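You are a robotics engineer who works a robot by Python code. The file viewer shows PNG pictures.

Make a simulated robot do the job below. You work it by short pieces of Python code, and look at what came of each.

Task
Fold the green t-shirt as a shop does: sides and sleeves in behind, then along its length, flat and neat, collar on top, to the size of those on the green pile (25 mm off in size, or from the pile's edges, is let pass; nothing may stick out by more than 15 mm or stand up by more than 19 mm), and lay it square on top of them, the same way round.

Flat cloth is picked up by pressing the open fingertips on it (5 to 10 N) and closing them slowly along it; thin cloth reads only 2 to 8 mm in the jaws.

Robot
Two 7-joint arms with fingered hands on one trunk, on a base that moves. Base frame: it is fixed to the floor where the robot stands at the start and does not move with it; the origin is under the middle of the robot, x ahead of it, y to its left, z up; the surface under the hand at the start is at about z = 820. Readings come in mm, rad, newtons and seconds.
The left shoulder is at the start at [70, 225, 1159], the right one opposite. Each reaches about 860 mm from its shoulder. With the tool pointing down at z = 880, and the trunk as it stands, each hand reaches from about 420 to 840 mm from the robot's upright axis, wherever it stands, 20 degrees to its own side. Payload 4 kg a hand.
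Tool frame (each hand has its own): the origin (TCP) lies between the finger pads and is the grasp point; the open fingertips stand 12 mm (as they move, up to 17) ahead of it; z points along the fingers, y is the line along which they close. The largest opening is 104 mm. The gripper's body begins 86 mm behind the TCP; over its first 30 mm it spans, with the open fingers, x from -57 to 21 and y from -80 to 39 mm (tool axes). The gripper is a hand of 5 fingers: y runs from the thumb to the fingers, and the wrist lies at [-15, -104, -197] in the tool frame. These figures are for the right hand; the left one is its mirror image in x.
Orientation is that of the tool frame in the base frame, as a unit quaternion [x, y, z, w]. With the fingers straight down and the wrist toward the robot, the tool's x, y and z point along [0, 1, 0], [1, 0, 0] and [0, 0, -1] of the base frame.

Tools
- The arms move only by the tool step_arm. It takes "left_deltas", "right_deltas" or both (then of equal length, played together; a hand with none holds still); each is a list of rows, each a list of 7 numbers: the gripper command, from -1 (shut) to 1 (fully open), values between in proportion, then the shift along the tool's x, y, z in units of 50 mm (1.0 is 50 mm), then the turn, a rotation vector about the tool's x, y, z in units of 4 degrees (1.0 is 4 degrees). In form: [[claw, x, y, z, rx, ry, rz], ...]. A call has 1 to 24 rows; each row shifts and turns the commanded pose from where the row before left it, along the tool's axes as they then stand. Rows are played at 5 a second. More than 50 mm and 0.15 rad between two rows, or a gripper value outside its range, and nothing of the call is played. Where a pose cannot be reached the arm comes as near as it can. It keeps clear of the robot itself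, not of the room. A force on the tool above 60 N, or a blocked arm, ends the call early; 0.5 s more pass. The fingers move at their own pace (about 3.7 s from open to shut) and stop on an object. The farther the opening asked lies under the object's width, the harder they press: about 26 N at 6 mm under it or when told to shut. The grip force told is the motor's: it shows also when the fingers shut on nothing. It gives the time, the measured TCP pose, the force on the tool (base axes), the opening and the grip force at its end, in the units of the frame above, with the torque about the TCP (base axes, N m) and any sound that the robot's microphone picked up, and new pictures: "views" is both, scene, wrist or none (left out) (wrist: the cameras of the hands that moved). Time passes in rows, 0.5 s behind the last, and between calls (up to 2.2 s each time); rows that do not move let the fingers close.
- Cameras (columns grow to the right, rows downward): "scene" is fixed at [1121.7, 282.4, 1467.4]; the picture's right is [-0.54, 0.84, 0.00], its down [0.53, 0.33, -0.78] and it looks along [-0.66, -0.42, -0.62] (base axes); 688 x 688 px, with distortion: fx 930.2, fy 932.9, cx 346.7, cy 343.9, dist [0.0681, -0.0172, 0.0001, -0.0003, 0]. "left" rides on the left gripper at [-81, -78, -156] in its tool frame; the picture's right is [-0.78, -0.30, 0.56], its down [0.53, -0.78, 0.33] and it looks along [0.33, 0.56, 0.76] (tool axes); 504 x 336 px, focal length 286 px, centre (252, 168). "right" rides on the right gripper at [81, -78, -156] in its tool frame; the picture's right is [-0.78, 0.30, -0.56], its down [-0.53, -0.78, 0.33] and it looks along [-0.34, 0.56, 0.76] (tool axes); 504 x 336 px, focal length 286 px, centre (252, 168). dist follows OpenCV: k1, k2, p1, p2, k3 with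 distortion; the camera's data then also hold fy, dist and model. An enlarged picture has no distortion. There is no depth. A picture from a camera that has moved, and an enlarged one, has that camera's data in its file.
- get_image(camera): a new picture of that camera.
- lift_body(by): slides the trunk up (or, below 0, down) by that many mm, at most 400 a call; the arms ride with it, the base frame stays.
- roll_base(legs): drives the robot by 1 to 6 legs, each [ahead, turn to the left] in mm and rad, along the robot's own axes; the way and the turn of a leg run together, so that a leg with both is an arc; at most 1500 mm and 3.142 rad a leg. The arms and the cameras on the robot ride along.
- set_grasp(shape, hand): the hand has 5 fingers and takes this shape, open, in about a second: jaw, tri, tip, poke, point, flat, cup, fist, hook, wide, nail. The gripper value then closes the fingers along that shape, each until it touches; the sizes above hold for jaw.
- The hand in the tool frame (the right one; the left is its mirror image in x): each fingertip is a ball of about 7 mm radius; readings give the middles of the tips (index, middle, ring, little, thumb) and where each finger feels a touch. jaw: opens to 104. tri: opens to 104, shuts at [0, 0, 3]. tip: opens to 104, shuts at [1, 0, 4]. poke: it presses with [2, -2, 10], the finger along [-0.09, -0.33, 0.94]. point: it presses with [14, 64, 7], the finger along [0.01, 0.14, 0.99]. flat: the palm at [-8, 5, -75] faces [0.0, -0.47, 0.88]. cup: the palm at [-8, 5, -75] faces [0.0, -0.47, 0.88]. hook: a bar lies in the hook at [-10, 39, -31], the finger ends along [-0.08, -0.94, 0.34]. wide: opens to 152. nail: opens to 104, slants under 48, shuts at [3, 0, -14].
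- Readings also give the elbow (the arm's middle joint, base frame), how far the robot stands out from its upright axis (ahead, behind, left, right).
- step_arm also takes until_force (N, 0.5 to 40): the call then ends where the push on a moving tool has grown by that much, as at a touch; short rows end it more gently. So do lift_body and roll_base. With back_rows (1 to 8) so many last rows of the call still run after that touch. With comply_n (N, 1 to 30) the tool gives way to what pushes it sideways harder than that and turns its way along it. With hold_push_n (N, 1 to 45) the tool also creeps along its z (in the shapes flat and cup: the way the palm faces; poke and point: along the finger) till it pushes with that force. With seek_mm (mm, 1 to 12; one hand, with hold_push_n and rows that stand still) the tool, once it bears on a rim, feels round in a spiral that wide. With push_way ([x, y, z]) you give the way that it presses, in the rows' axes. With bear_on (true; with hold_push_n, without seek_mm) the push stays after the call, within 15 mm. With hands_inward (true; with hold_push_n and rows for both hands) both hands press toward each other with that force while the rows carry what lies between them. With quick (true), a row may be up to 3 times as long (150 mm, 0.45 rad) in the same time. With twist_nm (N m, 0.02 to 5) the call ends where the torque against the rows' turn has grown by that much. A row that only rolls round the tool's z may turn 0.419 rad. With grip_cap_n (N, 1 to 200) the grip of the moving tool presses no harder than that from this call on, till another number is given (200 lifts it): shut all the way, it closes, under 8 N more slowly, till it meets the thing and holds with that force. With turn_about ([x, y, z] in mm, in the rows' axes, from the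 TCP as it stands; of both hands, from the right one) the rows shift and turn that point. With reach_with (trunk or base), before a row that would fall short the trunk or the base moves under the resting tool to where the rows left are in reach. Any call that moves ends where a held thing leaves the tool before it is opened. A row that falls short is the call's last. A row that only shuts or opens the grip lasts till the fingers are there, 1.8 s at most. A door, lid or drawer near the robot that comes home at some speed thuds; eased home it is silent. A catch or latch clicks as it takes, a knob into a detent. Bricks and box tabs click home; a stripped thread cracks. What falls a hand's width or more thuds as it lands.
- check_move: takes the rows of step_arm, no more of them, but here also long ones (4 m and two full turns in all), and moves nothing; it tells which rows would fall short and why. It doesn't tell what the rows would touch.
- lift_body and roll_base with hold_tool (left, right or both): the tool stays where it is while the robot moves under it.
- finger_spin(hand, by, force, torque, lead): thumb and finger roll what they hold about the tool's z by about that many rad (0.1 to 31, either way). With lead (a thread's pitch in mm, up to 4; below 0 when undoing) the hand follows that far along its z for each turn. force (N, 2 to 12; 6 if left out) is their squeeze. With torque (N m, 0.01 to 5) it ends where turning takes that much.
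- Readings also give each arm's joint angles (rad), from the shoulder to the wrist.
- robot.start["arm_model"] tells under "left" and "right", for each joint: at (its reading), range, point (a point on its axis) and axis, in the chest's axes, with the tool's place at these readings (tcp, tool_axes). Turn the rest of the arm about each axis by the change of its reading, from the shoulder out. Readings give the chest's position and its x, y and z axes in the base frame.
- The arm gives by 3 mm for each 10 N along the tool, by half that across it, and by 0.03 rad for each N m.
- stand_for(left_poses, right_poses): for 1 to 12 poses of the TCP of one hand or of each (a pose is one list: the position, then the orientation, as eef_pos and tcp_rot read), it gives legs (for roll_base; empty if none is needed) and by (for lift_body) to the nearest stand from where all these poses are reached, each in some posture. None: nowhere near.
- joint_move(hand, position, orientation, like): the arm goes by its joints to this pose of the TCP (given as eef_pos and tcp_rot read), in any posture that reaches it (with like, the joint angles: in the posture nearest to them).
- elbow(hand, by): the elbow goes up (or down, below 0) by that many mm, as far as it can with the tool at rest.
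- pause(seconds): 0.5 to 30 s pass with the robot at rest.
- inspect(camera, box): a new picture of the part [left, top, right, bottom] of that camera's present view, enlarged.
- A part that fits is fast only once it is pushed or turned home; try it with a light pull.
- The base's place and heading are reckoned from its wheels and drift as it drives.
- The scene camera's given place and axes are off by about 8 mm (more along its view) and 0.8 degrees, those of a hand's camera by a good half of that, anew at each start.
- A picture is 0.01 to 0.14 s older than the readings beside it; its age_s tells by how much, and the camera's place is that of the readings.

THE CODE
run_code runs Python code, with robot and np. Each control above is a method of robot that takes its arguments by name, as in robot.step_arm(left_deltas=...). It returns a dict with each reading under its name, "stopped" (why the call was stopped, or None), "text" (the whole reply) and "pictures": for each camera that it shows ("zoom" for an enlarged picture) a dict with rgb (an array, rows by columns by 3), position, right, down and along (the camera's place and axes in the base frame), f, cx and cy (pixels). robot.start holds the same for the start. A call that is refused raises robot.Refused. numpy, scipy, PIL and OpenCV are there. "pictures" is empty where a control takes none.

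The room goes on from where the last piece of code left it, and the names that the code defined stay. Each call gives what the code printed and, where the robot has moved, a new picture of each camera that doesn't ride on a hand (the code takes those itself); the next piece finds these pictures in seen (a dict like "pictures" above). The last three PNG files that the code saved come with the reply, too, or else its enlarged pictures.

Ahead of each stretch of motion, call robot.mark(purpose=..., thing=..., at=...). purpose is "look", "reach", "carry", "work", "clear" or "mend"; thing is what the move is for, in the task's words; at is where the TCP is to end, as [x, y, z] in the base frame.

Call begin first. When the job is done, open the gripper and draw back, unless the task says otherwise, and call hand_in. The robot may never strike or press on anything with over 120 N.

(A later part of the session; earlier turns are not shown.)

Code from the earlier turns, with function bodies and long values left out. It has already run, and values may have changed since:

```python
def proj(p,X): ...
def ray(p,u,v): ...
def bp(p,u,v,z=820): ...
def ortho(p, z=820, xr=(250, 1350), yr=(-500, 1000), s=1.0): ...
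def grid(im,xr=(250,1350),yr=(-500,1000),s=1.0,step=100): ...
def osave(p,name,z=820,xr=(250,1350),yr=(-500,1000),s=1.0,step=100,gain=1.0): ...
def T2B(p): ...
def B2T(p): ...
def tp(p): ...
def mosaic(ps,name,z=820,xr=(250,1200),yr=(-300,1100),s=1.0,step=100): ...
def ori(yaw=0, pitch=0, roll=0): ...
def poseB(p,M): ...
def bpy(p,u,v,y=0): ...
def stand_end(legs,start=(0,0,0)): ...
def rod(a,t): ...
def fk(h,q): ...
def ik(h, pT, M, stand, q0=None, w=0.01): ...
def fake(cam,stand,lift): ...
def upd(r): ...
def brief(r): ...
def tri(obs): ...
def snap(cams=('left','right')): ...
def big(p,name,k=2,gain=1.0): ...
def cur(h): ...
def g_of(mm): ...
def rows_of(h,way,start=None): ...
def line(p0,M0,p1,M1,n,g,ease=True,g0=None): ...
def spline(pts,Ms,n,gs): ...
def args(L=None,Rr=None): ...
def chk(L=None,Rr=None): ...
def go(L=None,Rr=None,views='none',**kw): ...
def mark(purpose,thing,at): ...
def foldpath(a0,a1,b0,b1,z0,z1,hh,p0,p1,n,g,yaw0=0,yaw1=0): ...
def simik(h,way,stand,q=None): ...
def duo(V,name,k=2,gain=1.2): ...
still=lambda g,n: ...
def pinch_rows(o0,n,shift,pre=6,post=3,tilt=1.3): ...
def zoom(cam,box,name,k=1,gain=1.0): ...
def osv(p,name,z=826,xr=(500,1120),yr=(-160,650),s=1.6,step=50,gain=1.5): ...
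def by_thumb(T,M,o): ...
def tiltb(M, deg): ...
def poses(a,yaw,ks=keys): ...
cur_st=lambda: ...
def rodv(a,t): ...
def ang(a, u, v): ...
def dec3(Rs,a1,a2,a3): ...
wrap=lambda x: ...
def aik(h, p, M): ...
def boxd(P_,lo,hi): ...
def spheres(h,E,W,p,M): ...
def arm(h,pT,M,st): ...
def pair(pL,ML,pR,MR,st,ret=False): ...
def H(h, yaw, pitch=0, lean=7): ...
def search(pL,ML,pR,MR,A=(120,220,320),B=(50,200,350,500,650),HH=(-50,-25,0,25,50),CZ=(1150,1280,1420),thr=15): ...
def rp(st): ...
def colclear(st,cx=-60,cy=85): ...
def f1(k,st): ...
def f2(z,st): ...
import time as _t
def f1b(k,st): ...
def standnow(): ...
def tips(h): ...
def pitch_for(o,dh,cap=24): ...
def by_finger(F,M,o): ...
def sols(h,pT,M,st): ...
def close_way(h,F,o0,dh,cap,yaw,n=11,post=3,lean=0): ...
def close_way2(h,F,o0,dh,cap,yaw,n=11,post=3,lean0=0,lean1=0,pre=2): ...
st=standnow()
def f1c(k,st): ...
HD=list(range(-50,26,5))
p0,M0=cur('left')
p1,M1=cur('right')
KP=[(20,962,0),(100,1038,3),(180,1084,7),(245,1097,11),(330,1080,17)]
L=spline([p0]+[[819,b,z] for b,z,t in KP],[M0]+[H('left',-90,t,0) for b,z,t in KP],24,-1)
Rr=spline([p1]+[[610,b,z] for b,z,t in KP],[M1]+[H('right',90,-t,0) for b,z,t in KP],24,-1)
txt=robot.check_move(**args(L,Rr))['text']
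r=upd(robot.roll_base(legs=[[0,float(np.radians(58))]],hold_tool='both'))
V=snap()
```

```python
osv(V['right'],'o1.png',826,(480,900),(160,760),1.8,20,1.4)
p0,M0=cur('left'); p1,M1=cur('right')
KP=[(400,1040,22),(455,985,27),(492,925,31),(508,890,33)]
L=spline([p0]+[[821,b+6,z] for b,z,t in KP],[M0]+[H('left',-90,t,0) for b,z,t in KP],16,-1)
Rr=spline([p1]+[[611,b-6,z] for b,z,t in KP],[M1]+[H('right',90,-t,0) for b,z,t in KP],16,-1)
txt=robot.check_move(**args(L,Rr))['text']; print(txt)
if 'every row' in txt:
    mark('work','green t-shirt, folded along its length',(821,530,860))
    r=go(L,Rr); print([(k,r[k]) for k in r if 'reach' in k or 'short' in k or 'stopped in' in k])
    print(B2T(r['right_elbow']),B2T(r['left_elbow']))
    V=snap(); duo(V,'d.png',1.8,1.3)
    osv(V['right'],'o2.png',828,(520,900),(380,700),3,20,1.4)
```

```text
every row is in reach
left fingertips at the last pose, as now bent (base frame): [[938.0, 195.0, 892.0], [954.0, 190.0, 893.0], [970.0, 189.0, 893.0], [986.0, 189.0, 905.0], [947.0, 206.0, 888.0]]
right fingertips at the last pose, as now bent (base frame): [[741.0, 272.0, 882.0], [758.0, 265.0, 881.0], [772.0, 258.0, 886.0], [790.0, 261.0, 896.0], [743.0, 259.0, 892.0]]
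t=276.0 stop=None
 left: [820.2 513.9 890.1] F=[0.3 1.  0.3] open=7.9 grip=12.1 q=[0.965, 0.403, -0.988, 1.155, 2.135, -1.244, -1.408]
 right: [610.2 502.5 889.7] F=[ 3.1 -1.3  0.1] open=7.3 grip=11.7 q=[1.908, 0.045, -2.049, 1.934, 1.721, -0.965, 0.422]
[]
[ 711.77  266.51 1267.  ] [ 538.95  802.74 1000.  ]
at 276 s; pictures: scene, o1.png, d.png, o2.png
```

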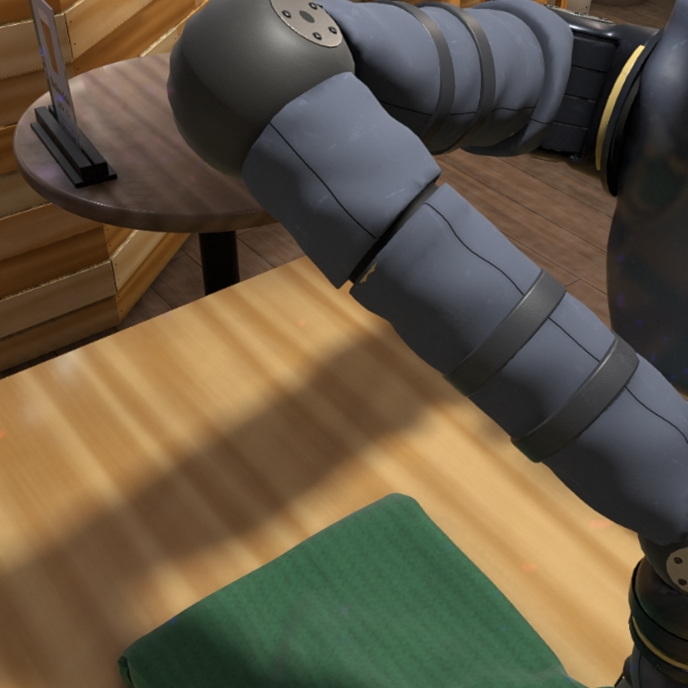

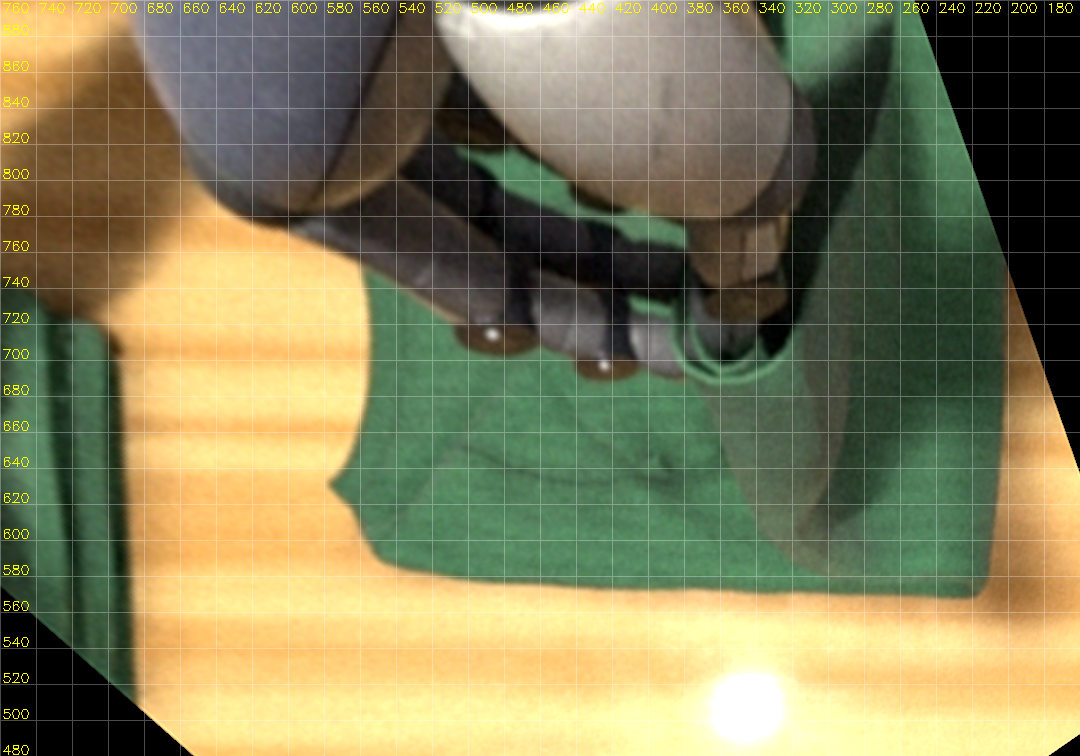

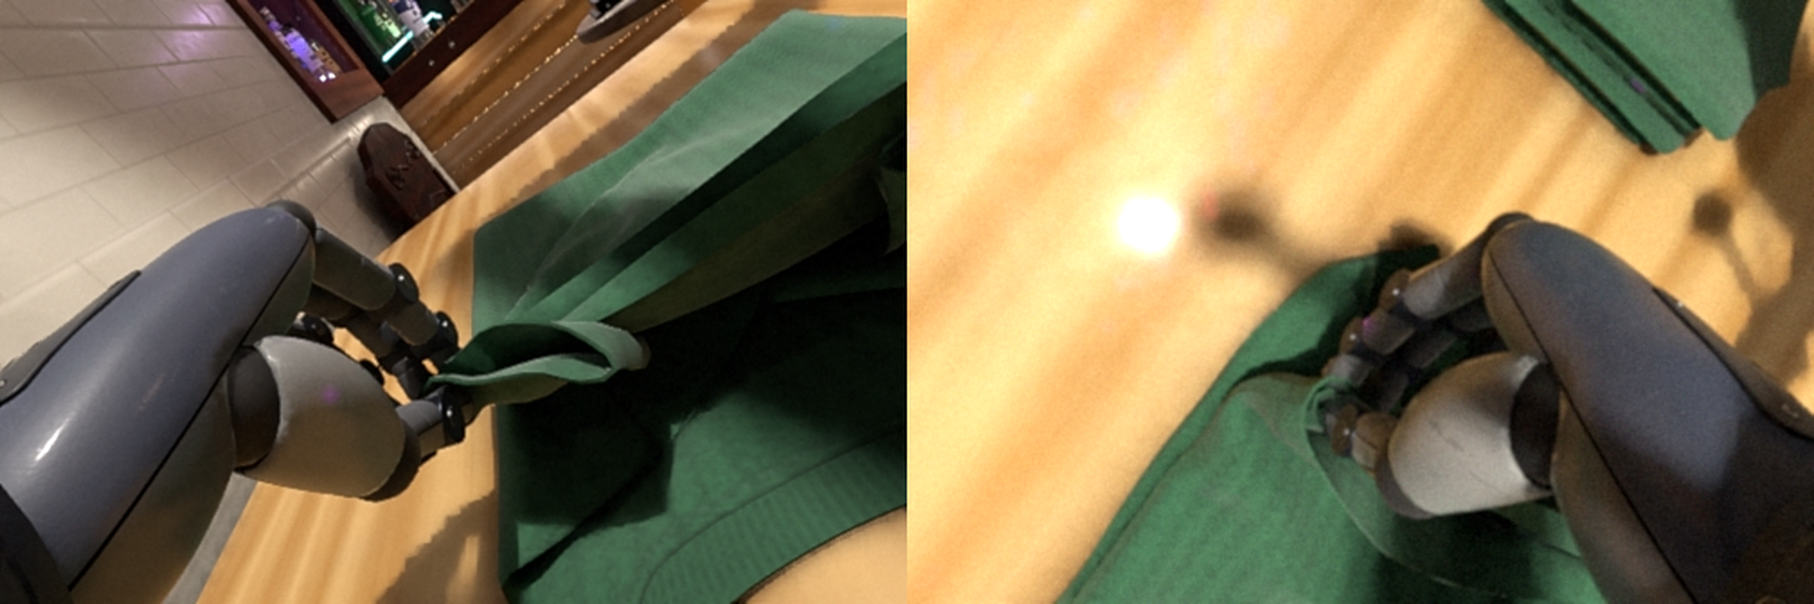

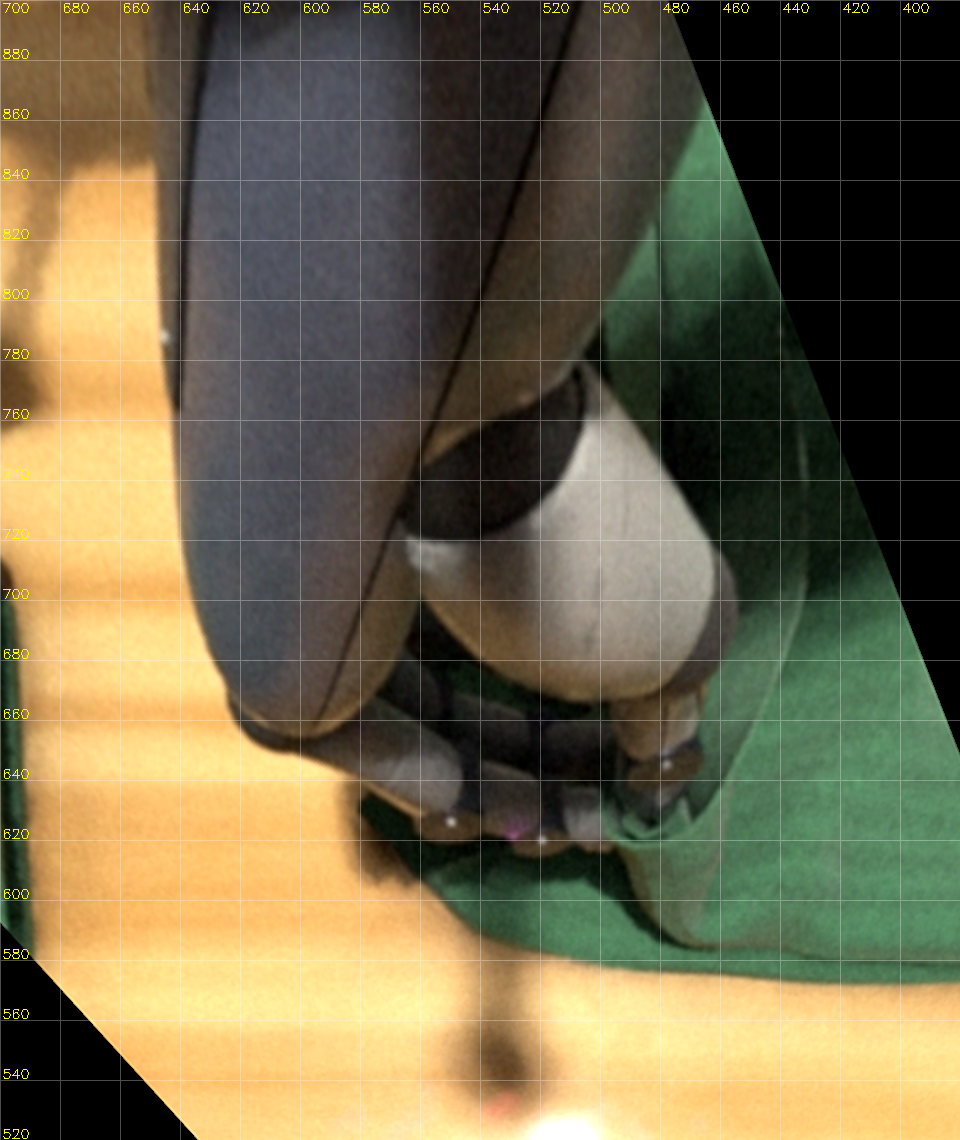

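```python
osv(V['left'],'o1.png',828,(540,920),(160,620),2.3,20,1.7)
osv(seen['scene'],'o2.png',828,(520,920),(140,480),2.4,20,1.2)
z=zoom('left',[220,60,504,300],'z1.png',2,1.9)
```

```text
at 276 s; pictures: o1.png, o2.png, z1.png
```

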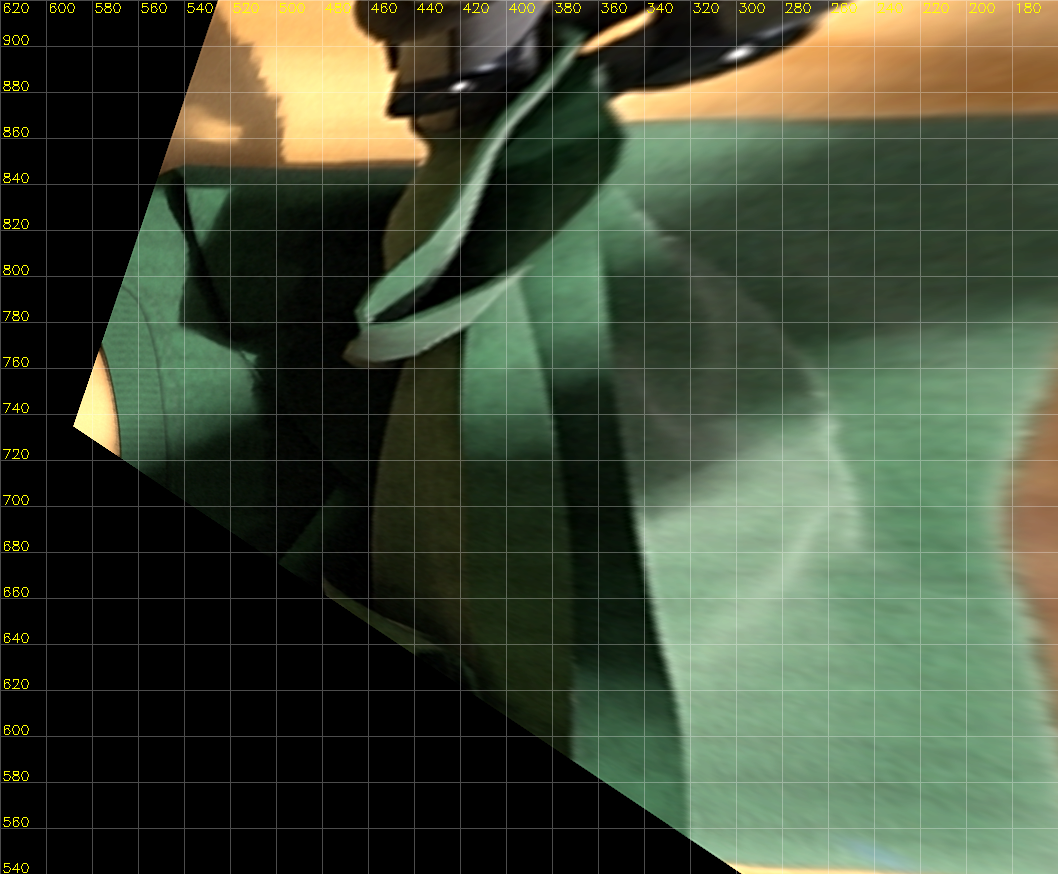

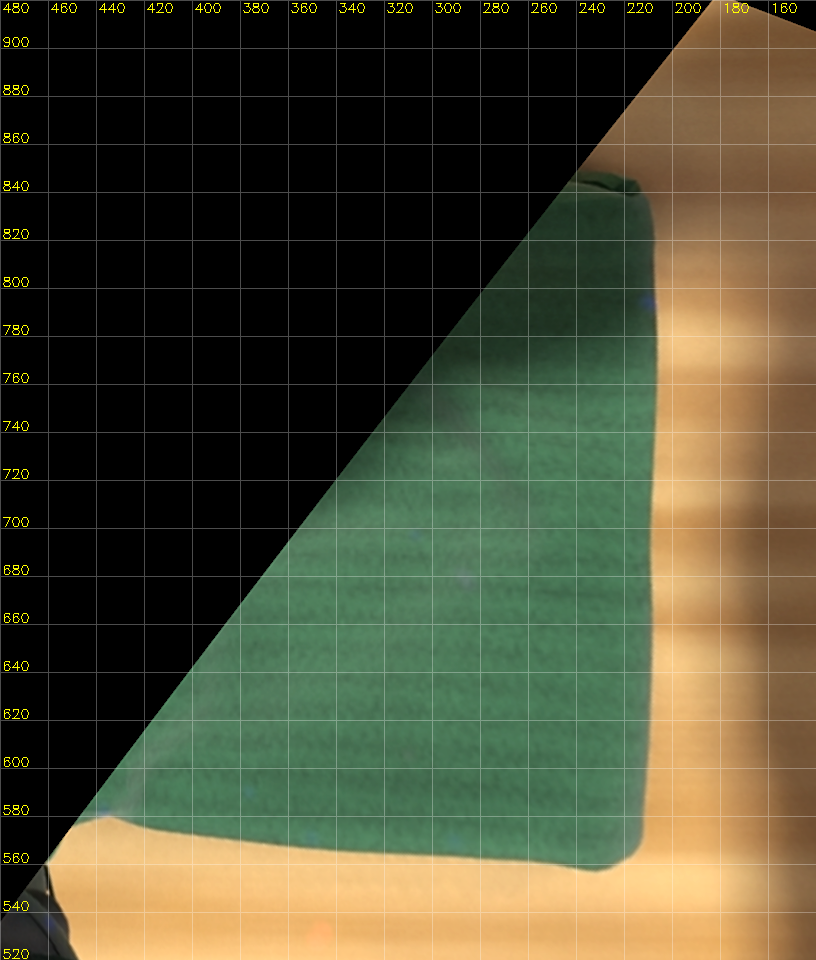

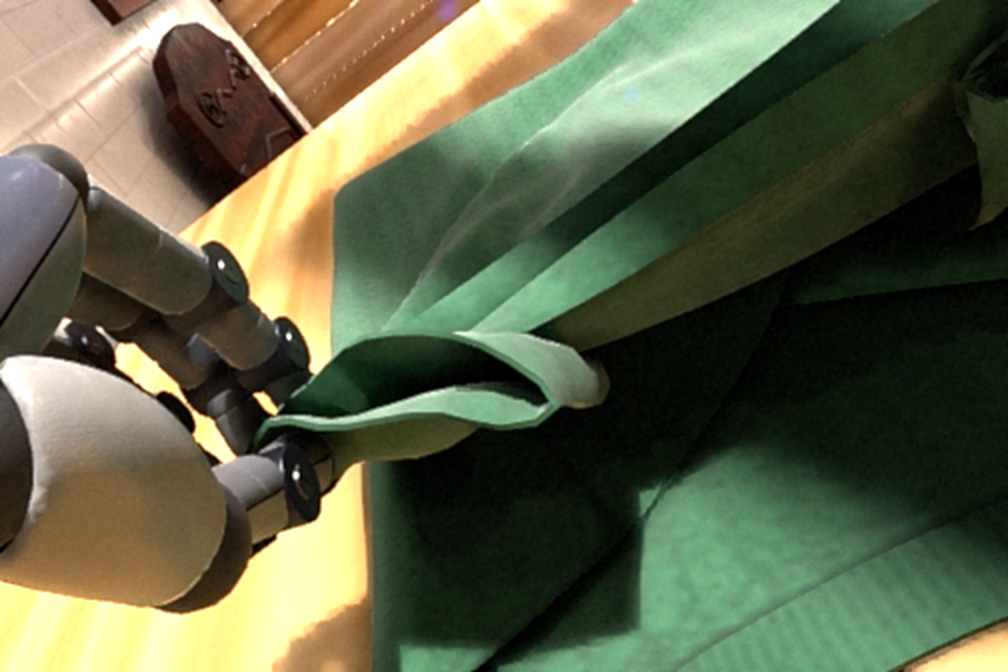

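```python
p0,M0=cur('left'); p1,M1=cur('right')
L=spline([p0,[821,534,868],[821,544,850]],[M0,H('left',-90,35,0),H('left',-90,35,0)],7,-1)
Rr=spline([p1,[608,522,868],[607,532,850]],[M1,H('right',90,-35,0),H('right',90,-35,0)],7,-1)
txt=robot.check_move(**args(L,Rr))['text']; print(txt)
if 'every row' in txt:
    mark('work','green t-shirt, folded along its length',(821,544,850))
    r=go(L,Rr); print([(k,r[k]) for k in r if 'reach' in k or 'short' in k or 'stopped in' in k])
    print(B2T(r['right_elbow']),B2T(r['left_elbow']))
    V=snap(); duo(V,'d.png',1.8,1.5)
    osv(V['right'],'o2.png',830,(540,800),(440,660),4,20,1.5)
    osv(V['left'],'o1.png',830,(620,900),(400,640),4,20,2.0)
```

```text
every row is in reach
left fingertips at the last pose, as now bent (base frame): [[948.0, 223.0, 853.0], [965.0, 218.0, 854.0], [982.0, 217.0, 854.0], [998.0, 218.0, 866.0], [958.0, 234.0, 847.0]]
right fingertips at the last pose, as now bent (base frame): [[748.0, 300.0, 842.0], [765.0, 293.0, 841.0], [779.0, 286.0, 846.0], [798.0, 289.0, 855.0], [750.0, 287.0, 852.0]]
t=278.2 stop=None
 left: [821.  544.3 850.3] F=[-1.4 -0.1  1.7] open=7.9 grip=12.4 q=[0.918, 0.389, -0.955, 1.0, 2.168, -1.333, -1.58]
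 right: [607.8 531.2 850.1] F=[-0.  -2.9 -1.1] open=7.3 grip=11.8 q=[1.719, -0.042, -2.005, 1.775, 1.623, -1.084, 0.421]
[]
[ 716.63  297.02 1208.  ] [532.46 797.19 988.  ]
at 278 s; pictures: scene, d.png, o2.png, o1.png
```

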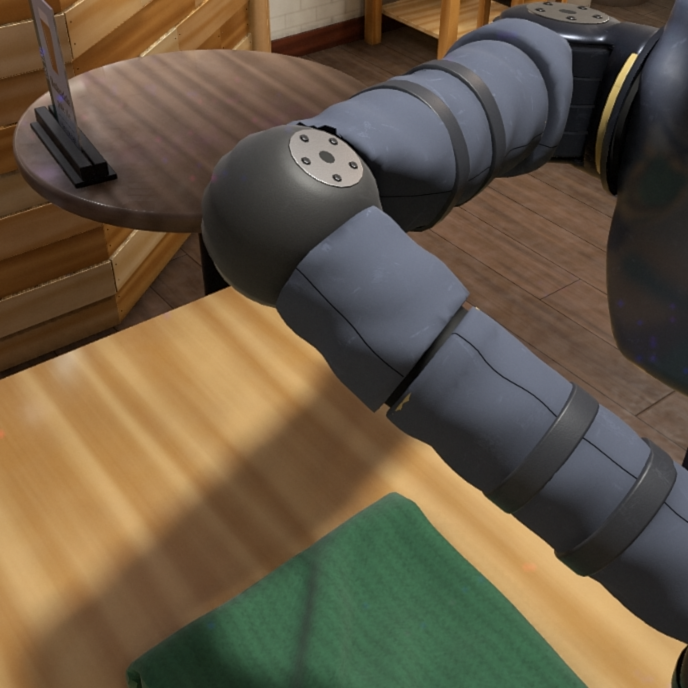

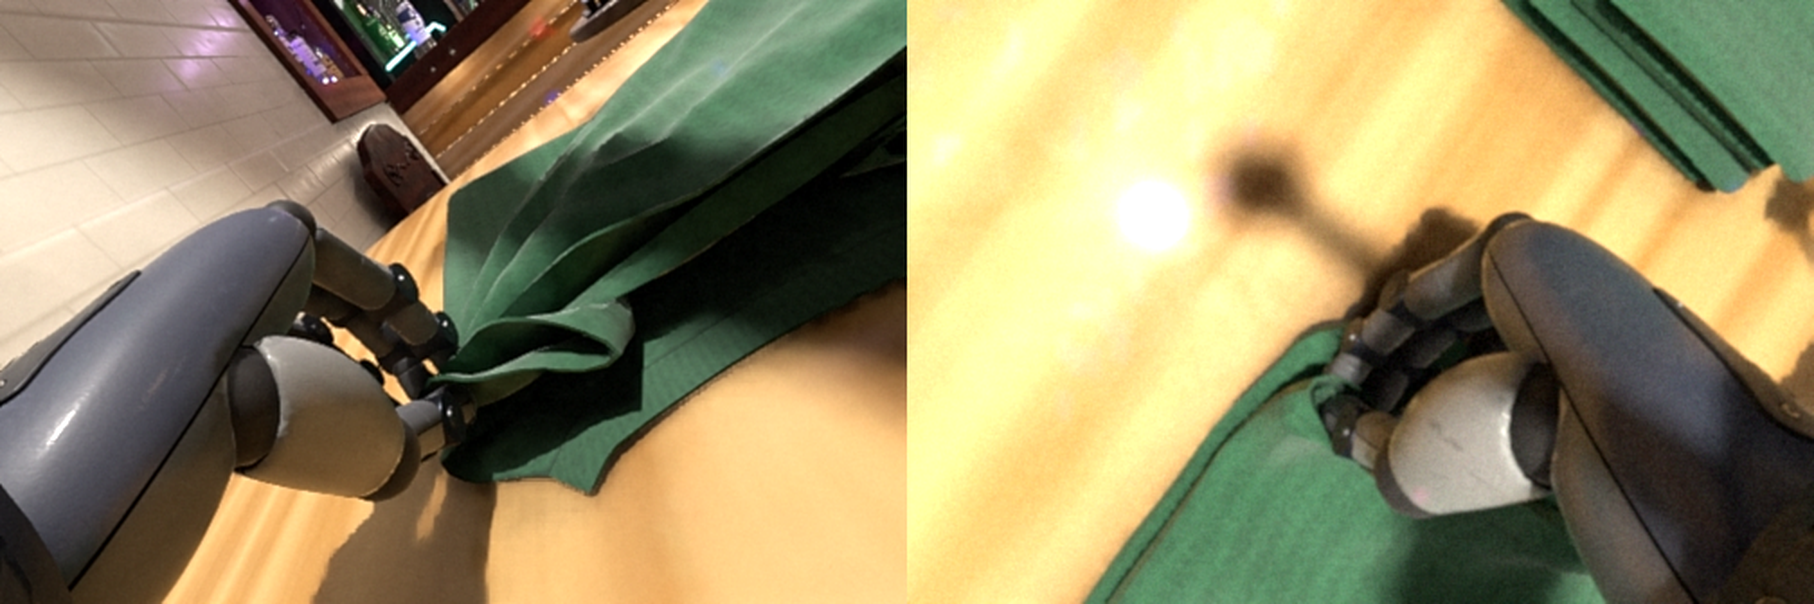

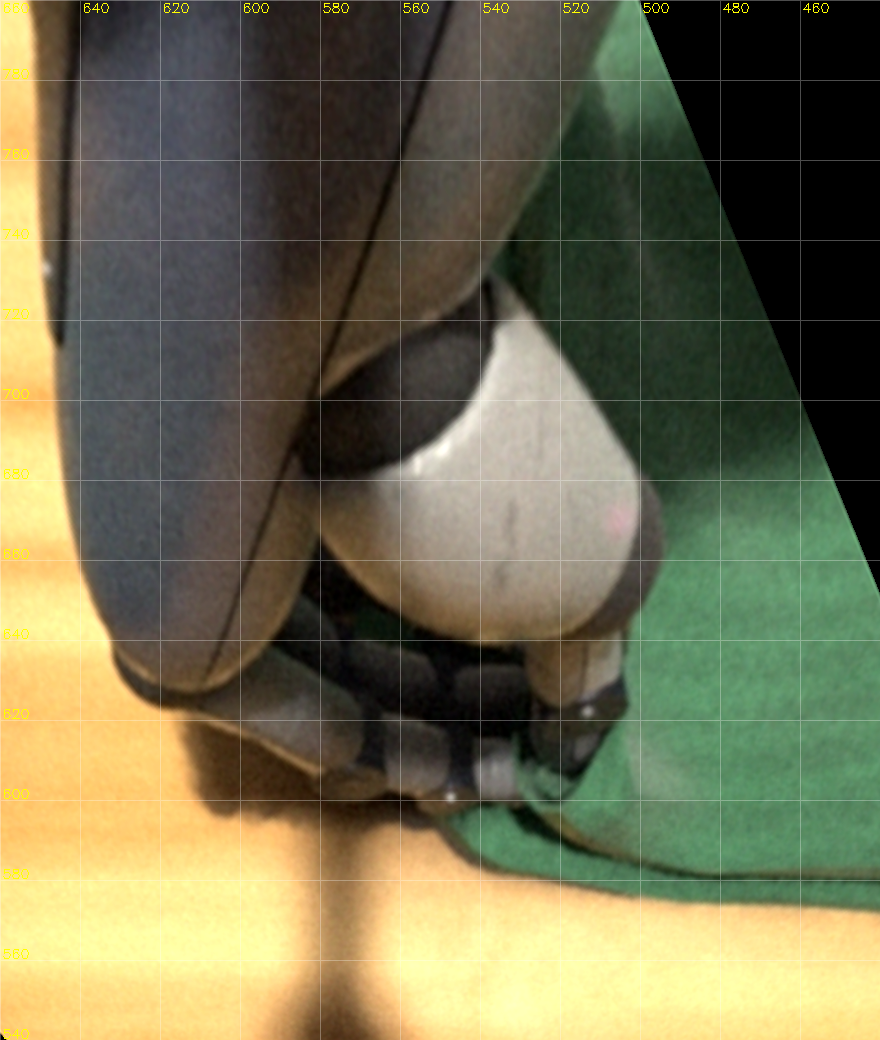

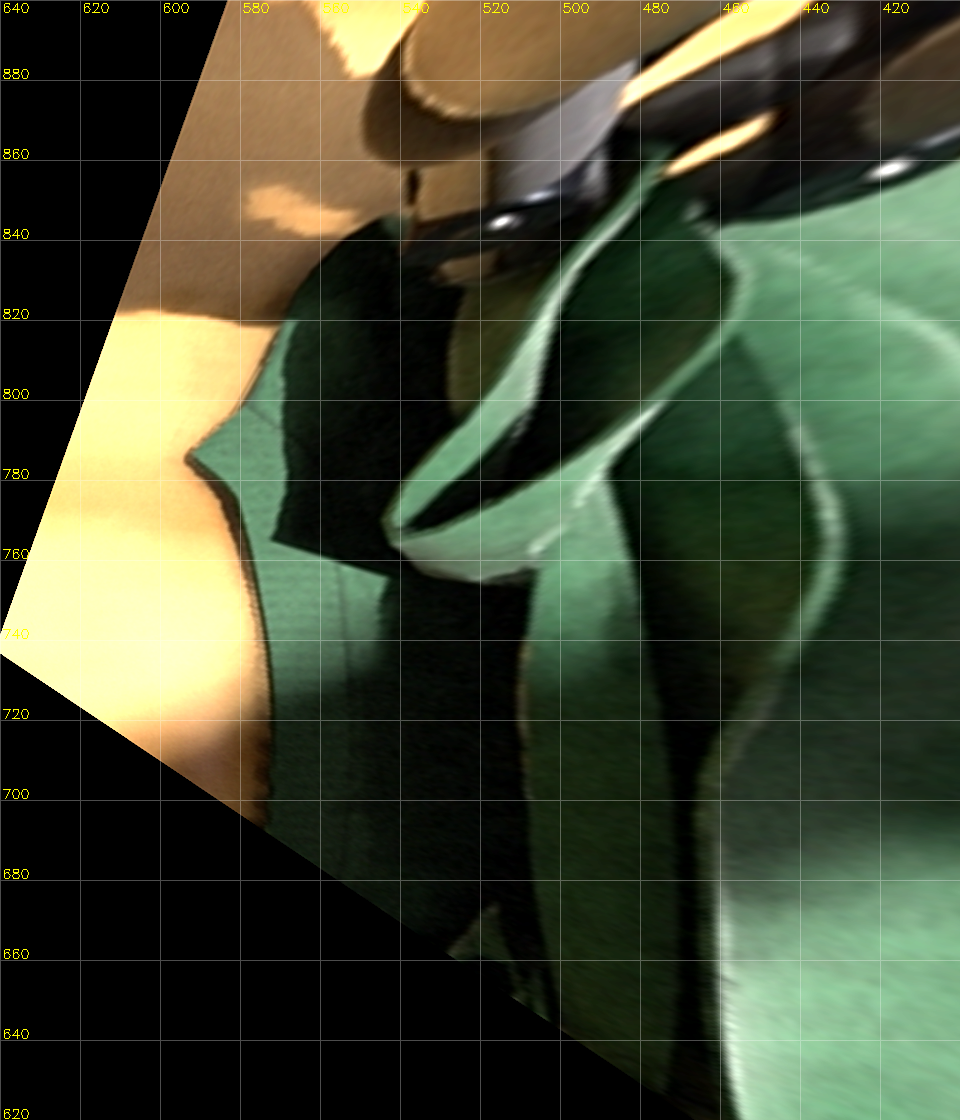

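```python
p0,M0=cur('left'); p1,M1=cur('right')
L=line(p0,M0,[821,559,849],H('left',-90,35,0),4,-1)
Rr=line(p1,M1,[606,547,849],H('right',90,-35,0),4,-1)
def rel(h,a,b0,sg,yaw):
    ks=[(0,849,35,3),(1,850,34,8),(3,851,32,13),(6,851,29,18),(10,851,25,22),(15,850,21,24),(21,850,17,24),(28,850,13,24),(35,852,10,24),(41,860,7,24),(44,875,4,24),(45,892,0,24)]
    return [(np.array([a,b0+db,z],float),H(h,yaw,sg*t,0),g_of(o)) for db,z,t,o in ks]
L+=rel('left',821,559,1,-90); Rr+=rel('right',606,547,-1,90)
txt=robot.check_move(**args(L,Rr))['text']; print(txt)
if 'every row' in txt:
    mark('work','green t-shirt, folded along its length',(821,559,849))
    r=go(L,Rr); print([(k,r[k]) for k in r if 'reach' in k or 'short' in k or 'stopped in' in k])
    V=snap(); duo(V,'d.png',1.8,1.5)
    osv(V['right'],'o2.png',830,(540,800),(440,660),4,20,1.5)
    osv(V['left'],'o1.png',830,(540,900),(180,640),2.4,20,1.6)
```

```text
every row is in reach
left fingertips at the last pose, as now bent (base frame): [[969.0, 279.0, 888.0], [985.0, 274.0, 889.0], [1002.0, 272.0, 892.0], [1015.0, 265.0, 905.0], [979.0, 291.0, 891.0]]
right fingertips at the last pose, as now bent (base frame): [[769.0, 361.0, 889.0], [785.0, 355.0, 888.0], [799.0, 346.0, 891.0], [815.0, 342.0, 904.0], [769.0, 345.0, 891.0]]
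t=281.9 stop=None
 left: [820.5 604.  892.3] F=[-0.1  0.3 -2.2] open=22.7 grip=0.0 q=[1.225, 0.508, -1.222, 1.276, 1.81, -1.346, -1.122]
 right: [605.7 592.2 892.1] F=[ 3.3 -1.7 -1.2] open=25.6 grip=0.1 q=[1.517, 0.248, -1.778, 2.03, 1.066, -0.833, 0.609]
[]
at 282 s; pictures: scene, d.png, o2.png, o1.png
```

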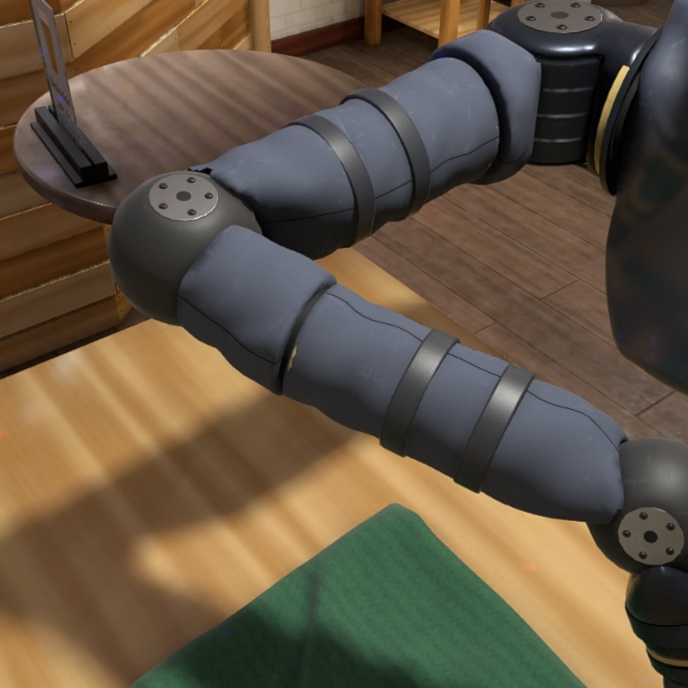

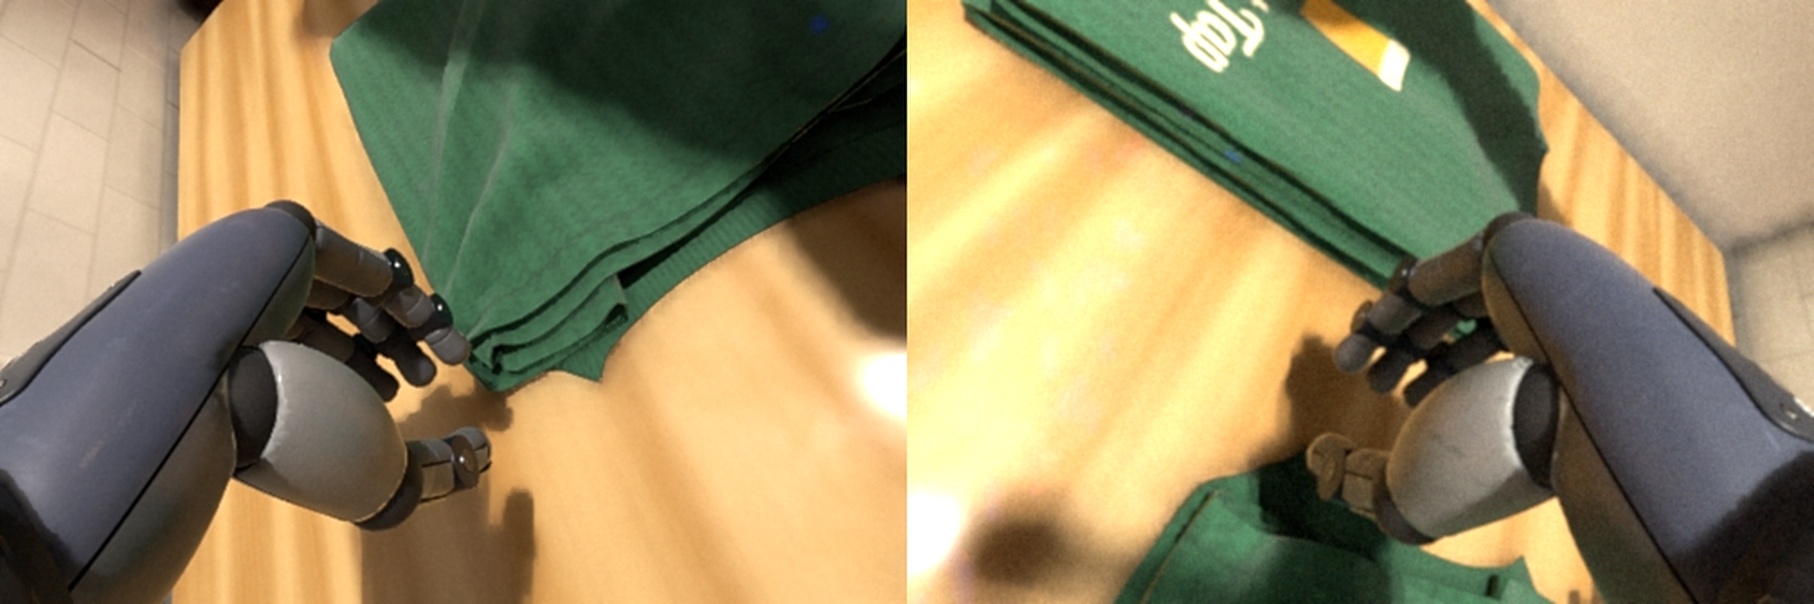

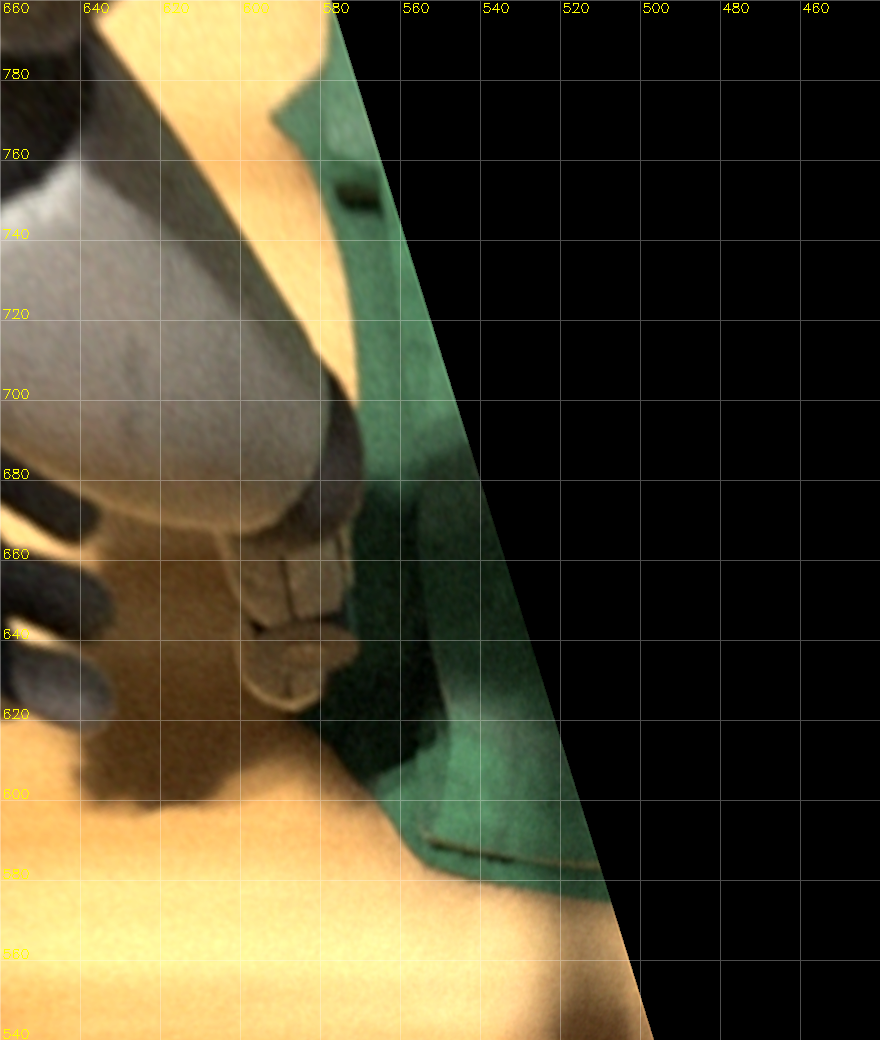

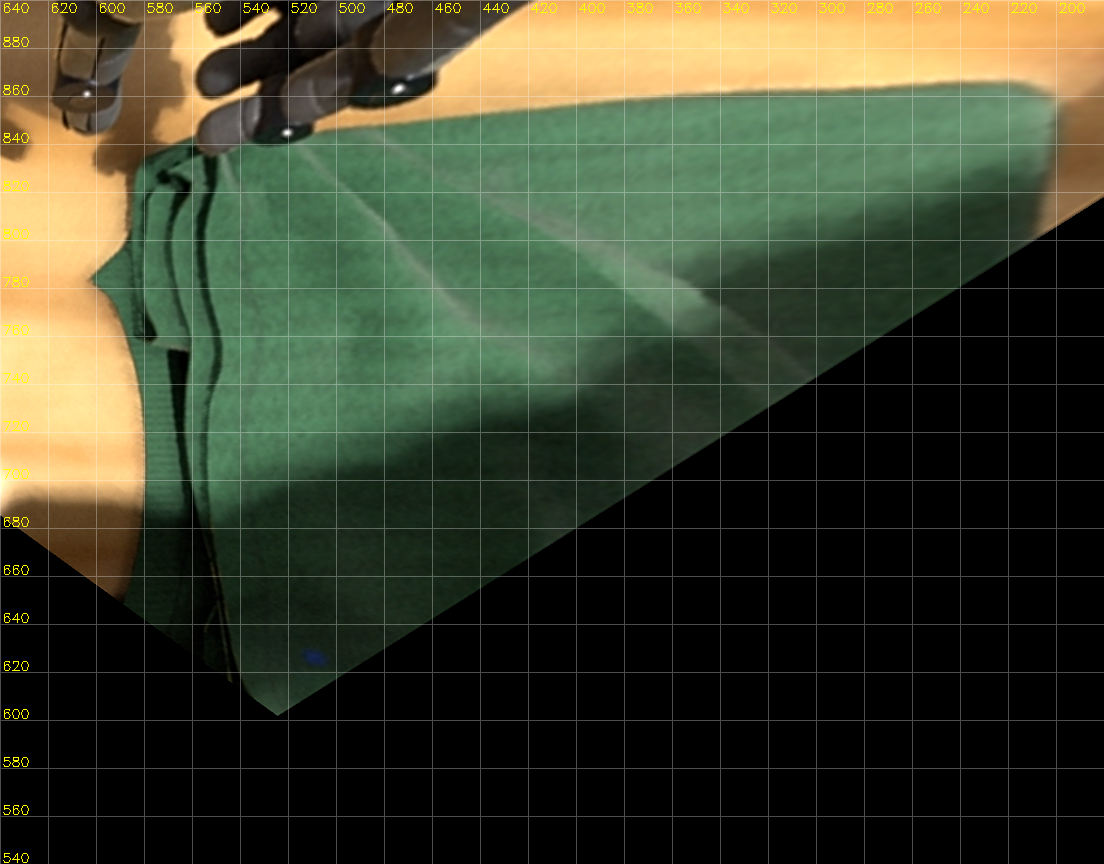

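```python
VH=V
osv(seen['scene'],'o2.png',830,(520,920),(140,480),2.4,20,1.2)
zl=zoom('left',[150,0,420,240],'z1.png',2,1.6)
zr=zoom('right',[90,220,400,336],'z2.png',2,1.8)
print(np.round(B2T(V['left']['position'])),np.round(B2T(V['right']['position'])),np.round(B2T(seen['scene']['position'])))
for zz in (821,826,831,836,841): print(zz,np.round(B2T(bp(V['left'],331/1.8,45/1.8,zz))),np.round(B2T(bp(V['left'],601/1.8,381/1.8,zz))),np.round(B2T(bp(V['right'],1526/1.8-504,554/1.8,zz))))
```

```text
[ 739.  682. 1049.] [ 525.  514. 1048.] [ 957.  649. 1467.]
821 [866. 183. 821.] [785. 599. 821.] [783. 598. 821.]
826 [863. 194. 826.] [784. 601. 826.] [777. 596. 826.]
831 [861. 205. 831.] [783. 603. 831.] [772. 595. 831.]
836 [858. 216. 836.] [782. 605. 836.] [766. 593. 836.]
841 [855. 226. 841.] [781. 606. 841.] [760. 591. 841.]
at 282 s; pictures: o2.png, z1.png, z2.png
```

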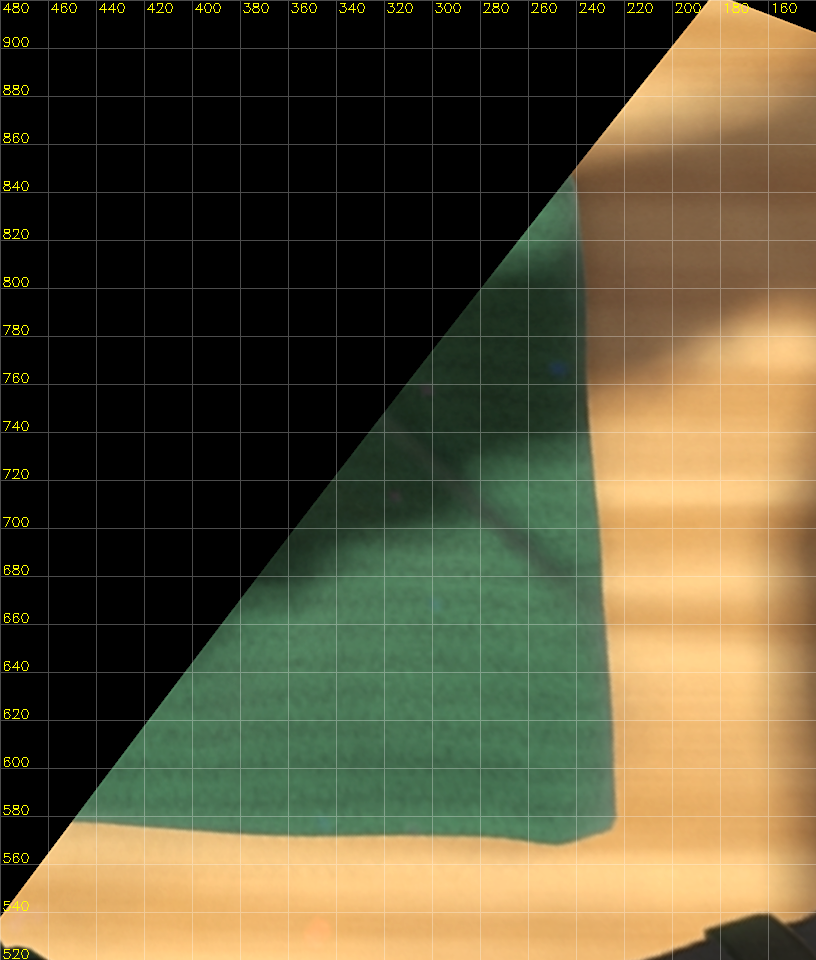

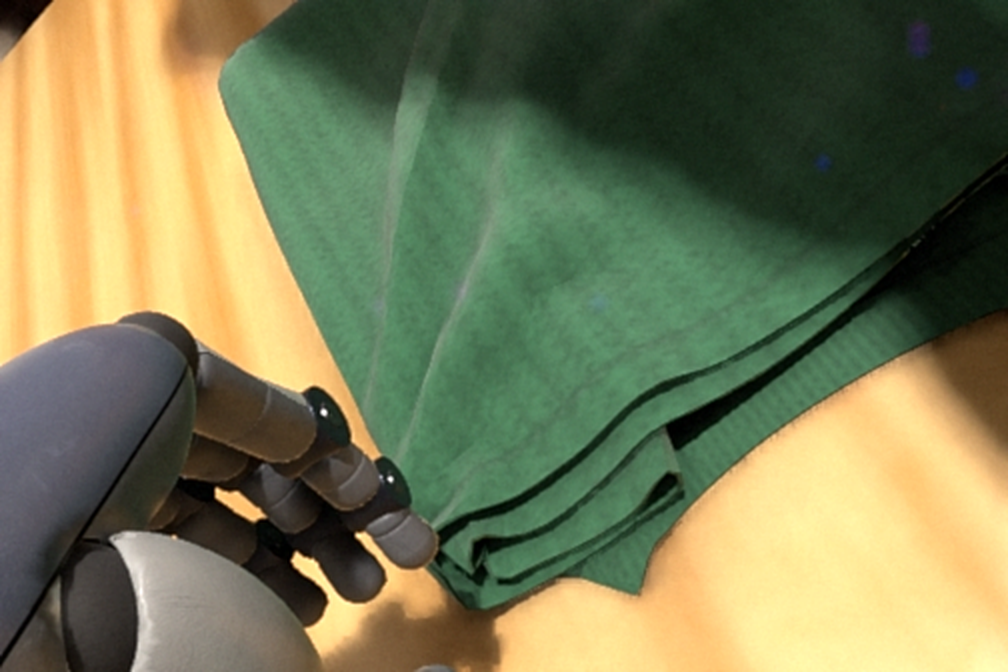

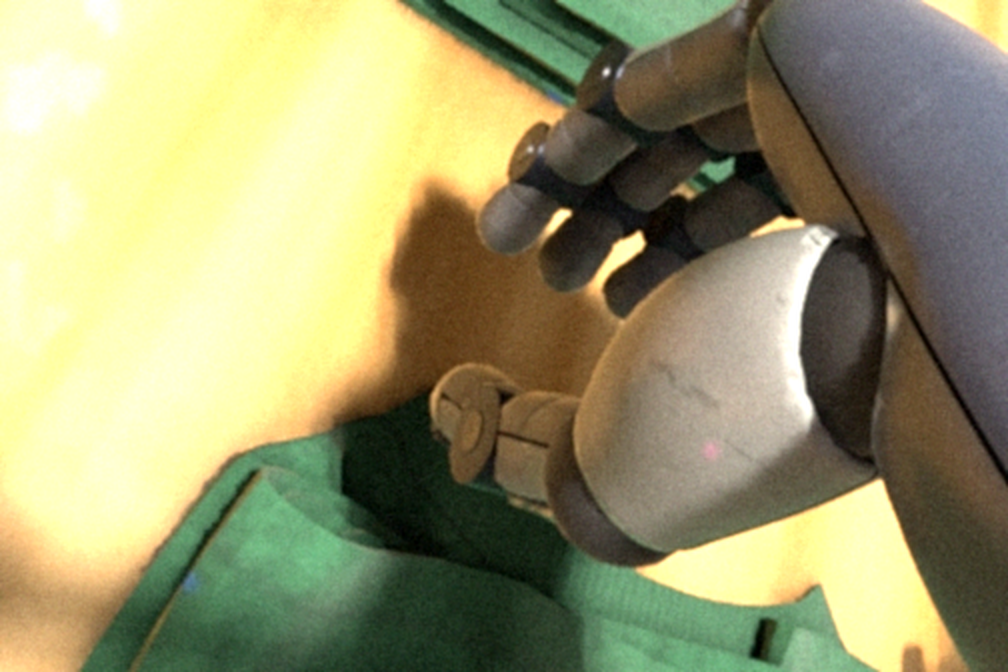

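```python
st=standnow(); print(st)
def poseset(opt,c,yaw,tilt,z,half=108):
    # c: midpoint (a,b); yaw: left hand's yaw; tilt>0: fingers point along the left hand's +y (toward the fold end at pick-up)
    u=np.array([-np.sin(np.radians(yaw)),np.cos(np.radians(yaw))])
    pl=np.r_[np.array(c)+half*u,z]; pr=np.r_[np.array(c)-half*u,z]
    if opt=='A': return pl,H('left',yaw-5,tilt),pr,H('right',yaw+5,tilt)
    return pl,H('left',yaw,tilt,0),pr,H('right',yaw+180,-tilt,0)
def PP(opt,k,st): return pair(*poseset(opt,*k),st)
KS={'open':((712,545),-90,8,838),'shut':((712,522),-90,25,838),'hang':((712,450),-90,0,1180),'touch':((400,817),6,0,1175),'mid':((560,832),6,-15,1040),'final':((700,848),6,-25,885)}
t0=_t.time()
for opt in 'AB':
    print(opt,{n:int(PP(opt,k,st)) for n,k in KS.items()})
    for grp in (['open','shut'],['touch','mid','final']):
        ok={}
        for a0 in (100,160,220,285):
            for b0 in (330,400,470,540,610):
                for hd in (0,15,30,45,60):
                    for cz in (1170,1280,1400):
                        v=min(PP(opt,KS[n],(a0,b0,hd,cz)) for n in grp) if PP(opt,KS[grp[-1]],(a0,b0,hd,cz))>15 else -1
                        if v>15: ok.setdefault((a0,b0,hd),[]).append((cz,int(v)))
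        print(opt,grp); 
        for k,v in ok.items(): print('   ',k,v)
print(_t.time()-t0)
```

```text
(284.4, 400.2, 12.4, 1167.4)
A {'open': -2, 'shut': -2, 'hang': 36, 'touch': -2, 'mid': -2, 'final': -2}
A ['open', 'shut']
    (220, 610, 0) [(1170, 59)]
    (285, 540, 15) [(1170, 59)]
    (285, 610, 0) [(1170, 59), (1280, 58)]
    (285, 610, 15) [(1170, 58)]
A ['touch', 'mid', 'final']
    (100, 540, 15) [(1170, 41), (1280, 41)]
    (160, 470, 15) [(1170, 41), (1280, 41)]
    (160, 540, 15) [(1170, 36)]
    (160, 540, 30) [(1170, 41), (1280, 36)]
    (220, 400, 30) [(1170, 38)]
    (220, 470, 30) [(1170, 31), (1280, 19)]
    (285, 400, 45) [(1170, 36)]
B {'open': 90, 'shut': 77, 'hang': 90, 'touch': -2, 'mid': -2, 'final': -2}
B ['open', 'shut']
    (220, 330, 0) [(1170, 64)]
    (220, 400, 0) [(1170, 77), (1280, 76)]
    (220, 470, 0) [(1170, 77), (1280, 77)]
    (220, 540, 0) [(1170, 77), (1280, 77)]
    (220, 610, 0) [(1170, 77)]
    (285, 330, 0) [(1170, 63), (1280, 53)]
    (285, 330, 15) [(1170, 77)]
    (285, 400, 0) [(1170, 77), (1280, 75)]
    (285, 400, 15) [(1170, 77), (1280, 77)]
    (285, 470, 0) [(1170, 77), (1280, 77)]
    (285, 470, 15) [(1170, 77), (1280, 77)]
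    (285, 540, 0) [(1170, 77), (1280, 77)]
    (285, 540, 15) [(1170, 77), (1280, 69)]
    (285, 610, 0) [(1170, 77), (1280, 77)]
B ['touch', 'mid', 'final']
    (220, 540, 45) [(1170, 79), (1280, 70)]
    (220, 610, 45) [(1170, 55)]
    (285, 470, 45) [(1170, 88), (1280, 88)]
    (285, 540, 30) [(1170, 39)]
    (285, 540, 45) [(1170, 58)]
    (285, 540, 60) [(1170, 56)]
2.970372200012207
at 282 s; pictures: none, as the robot has not moved
```

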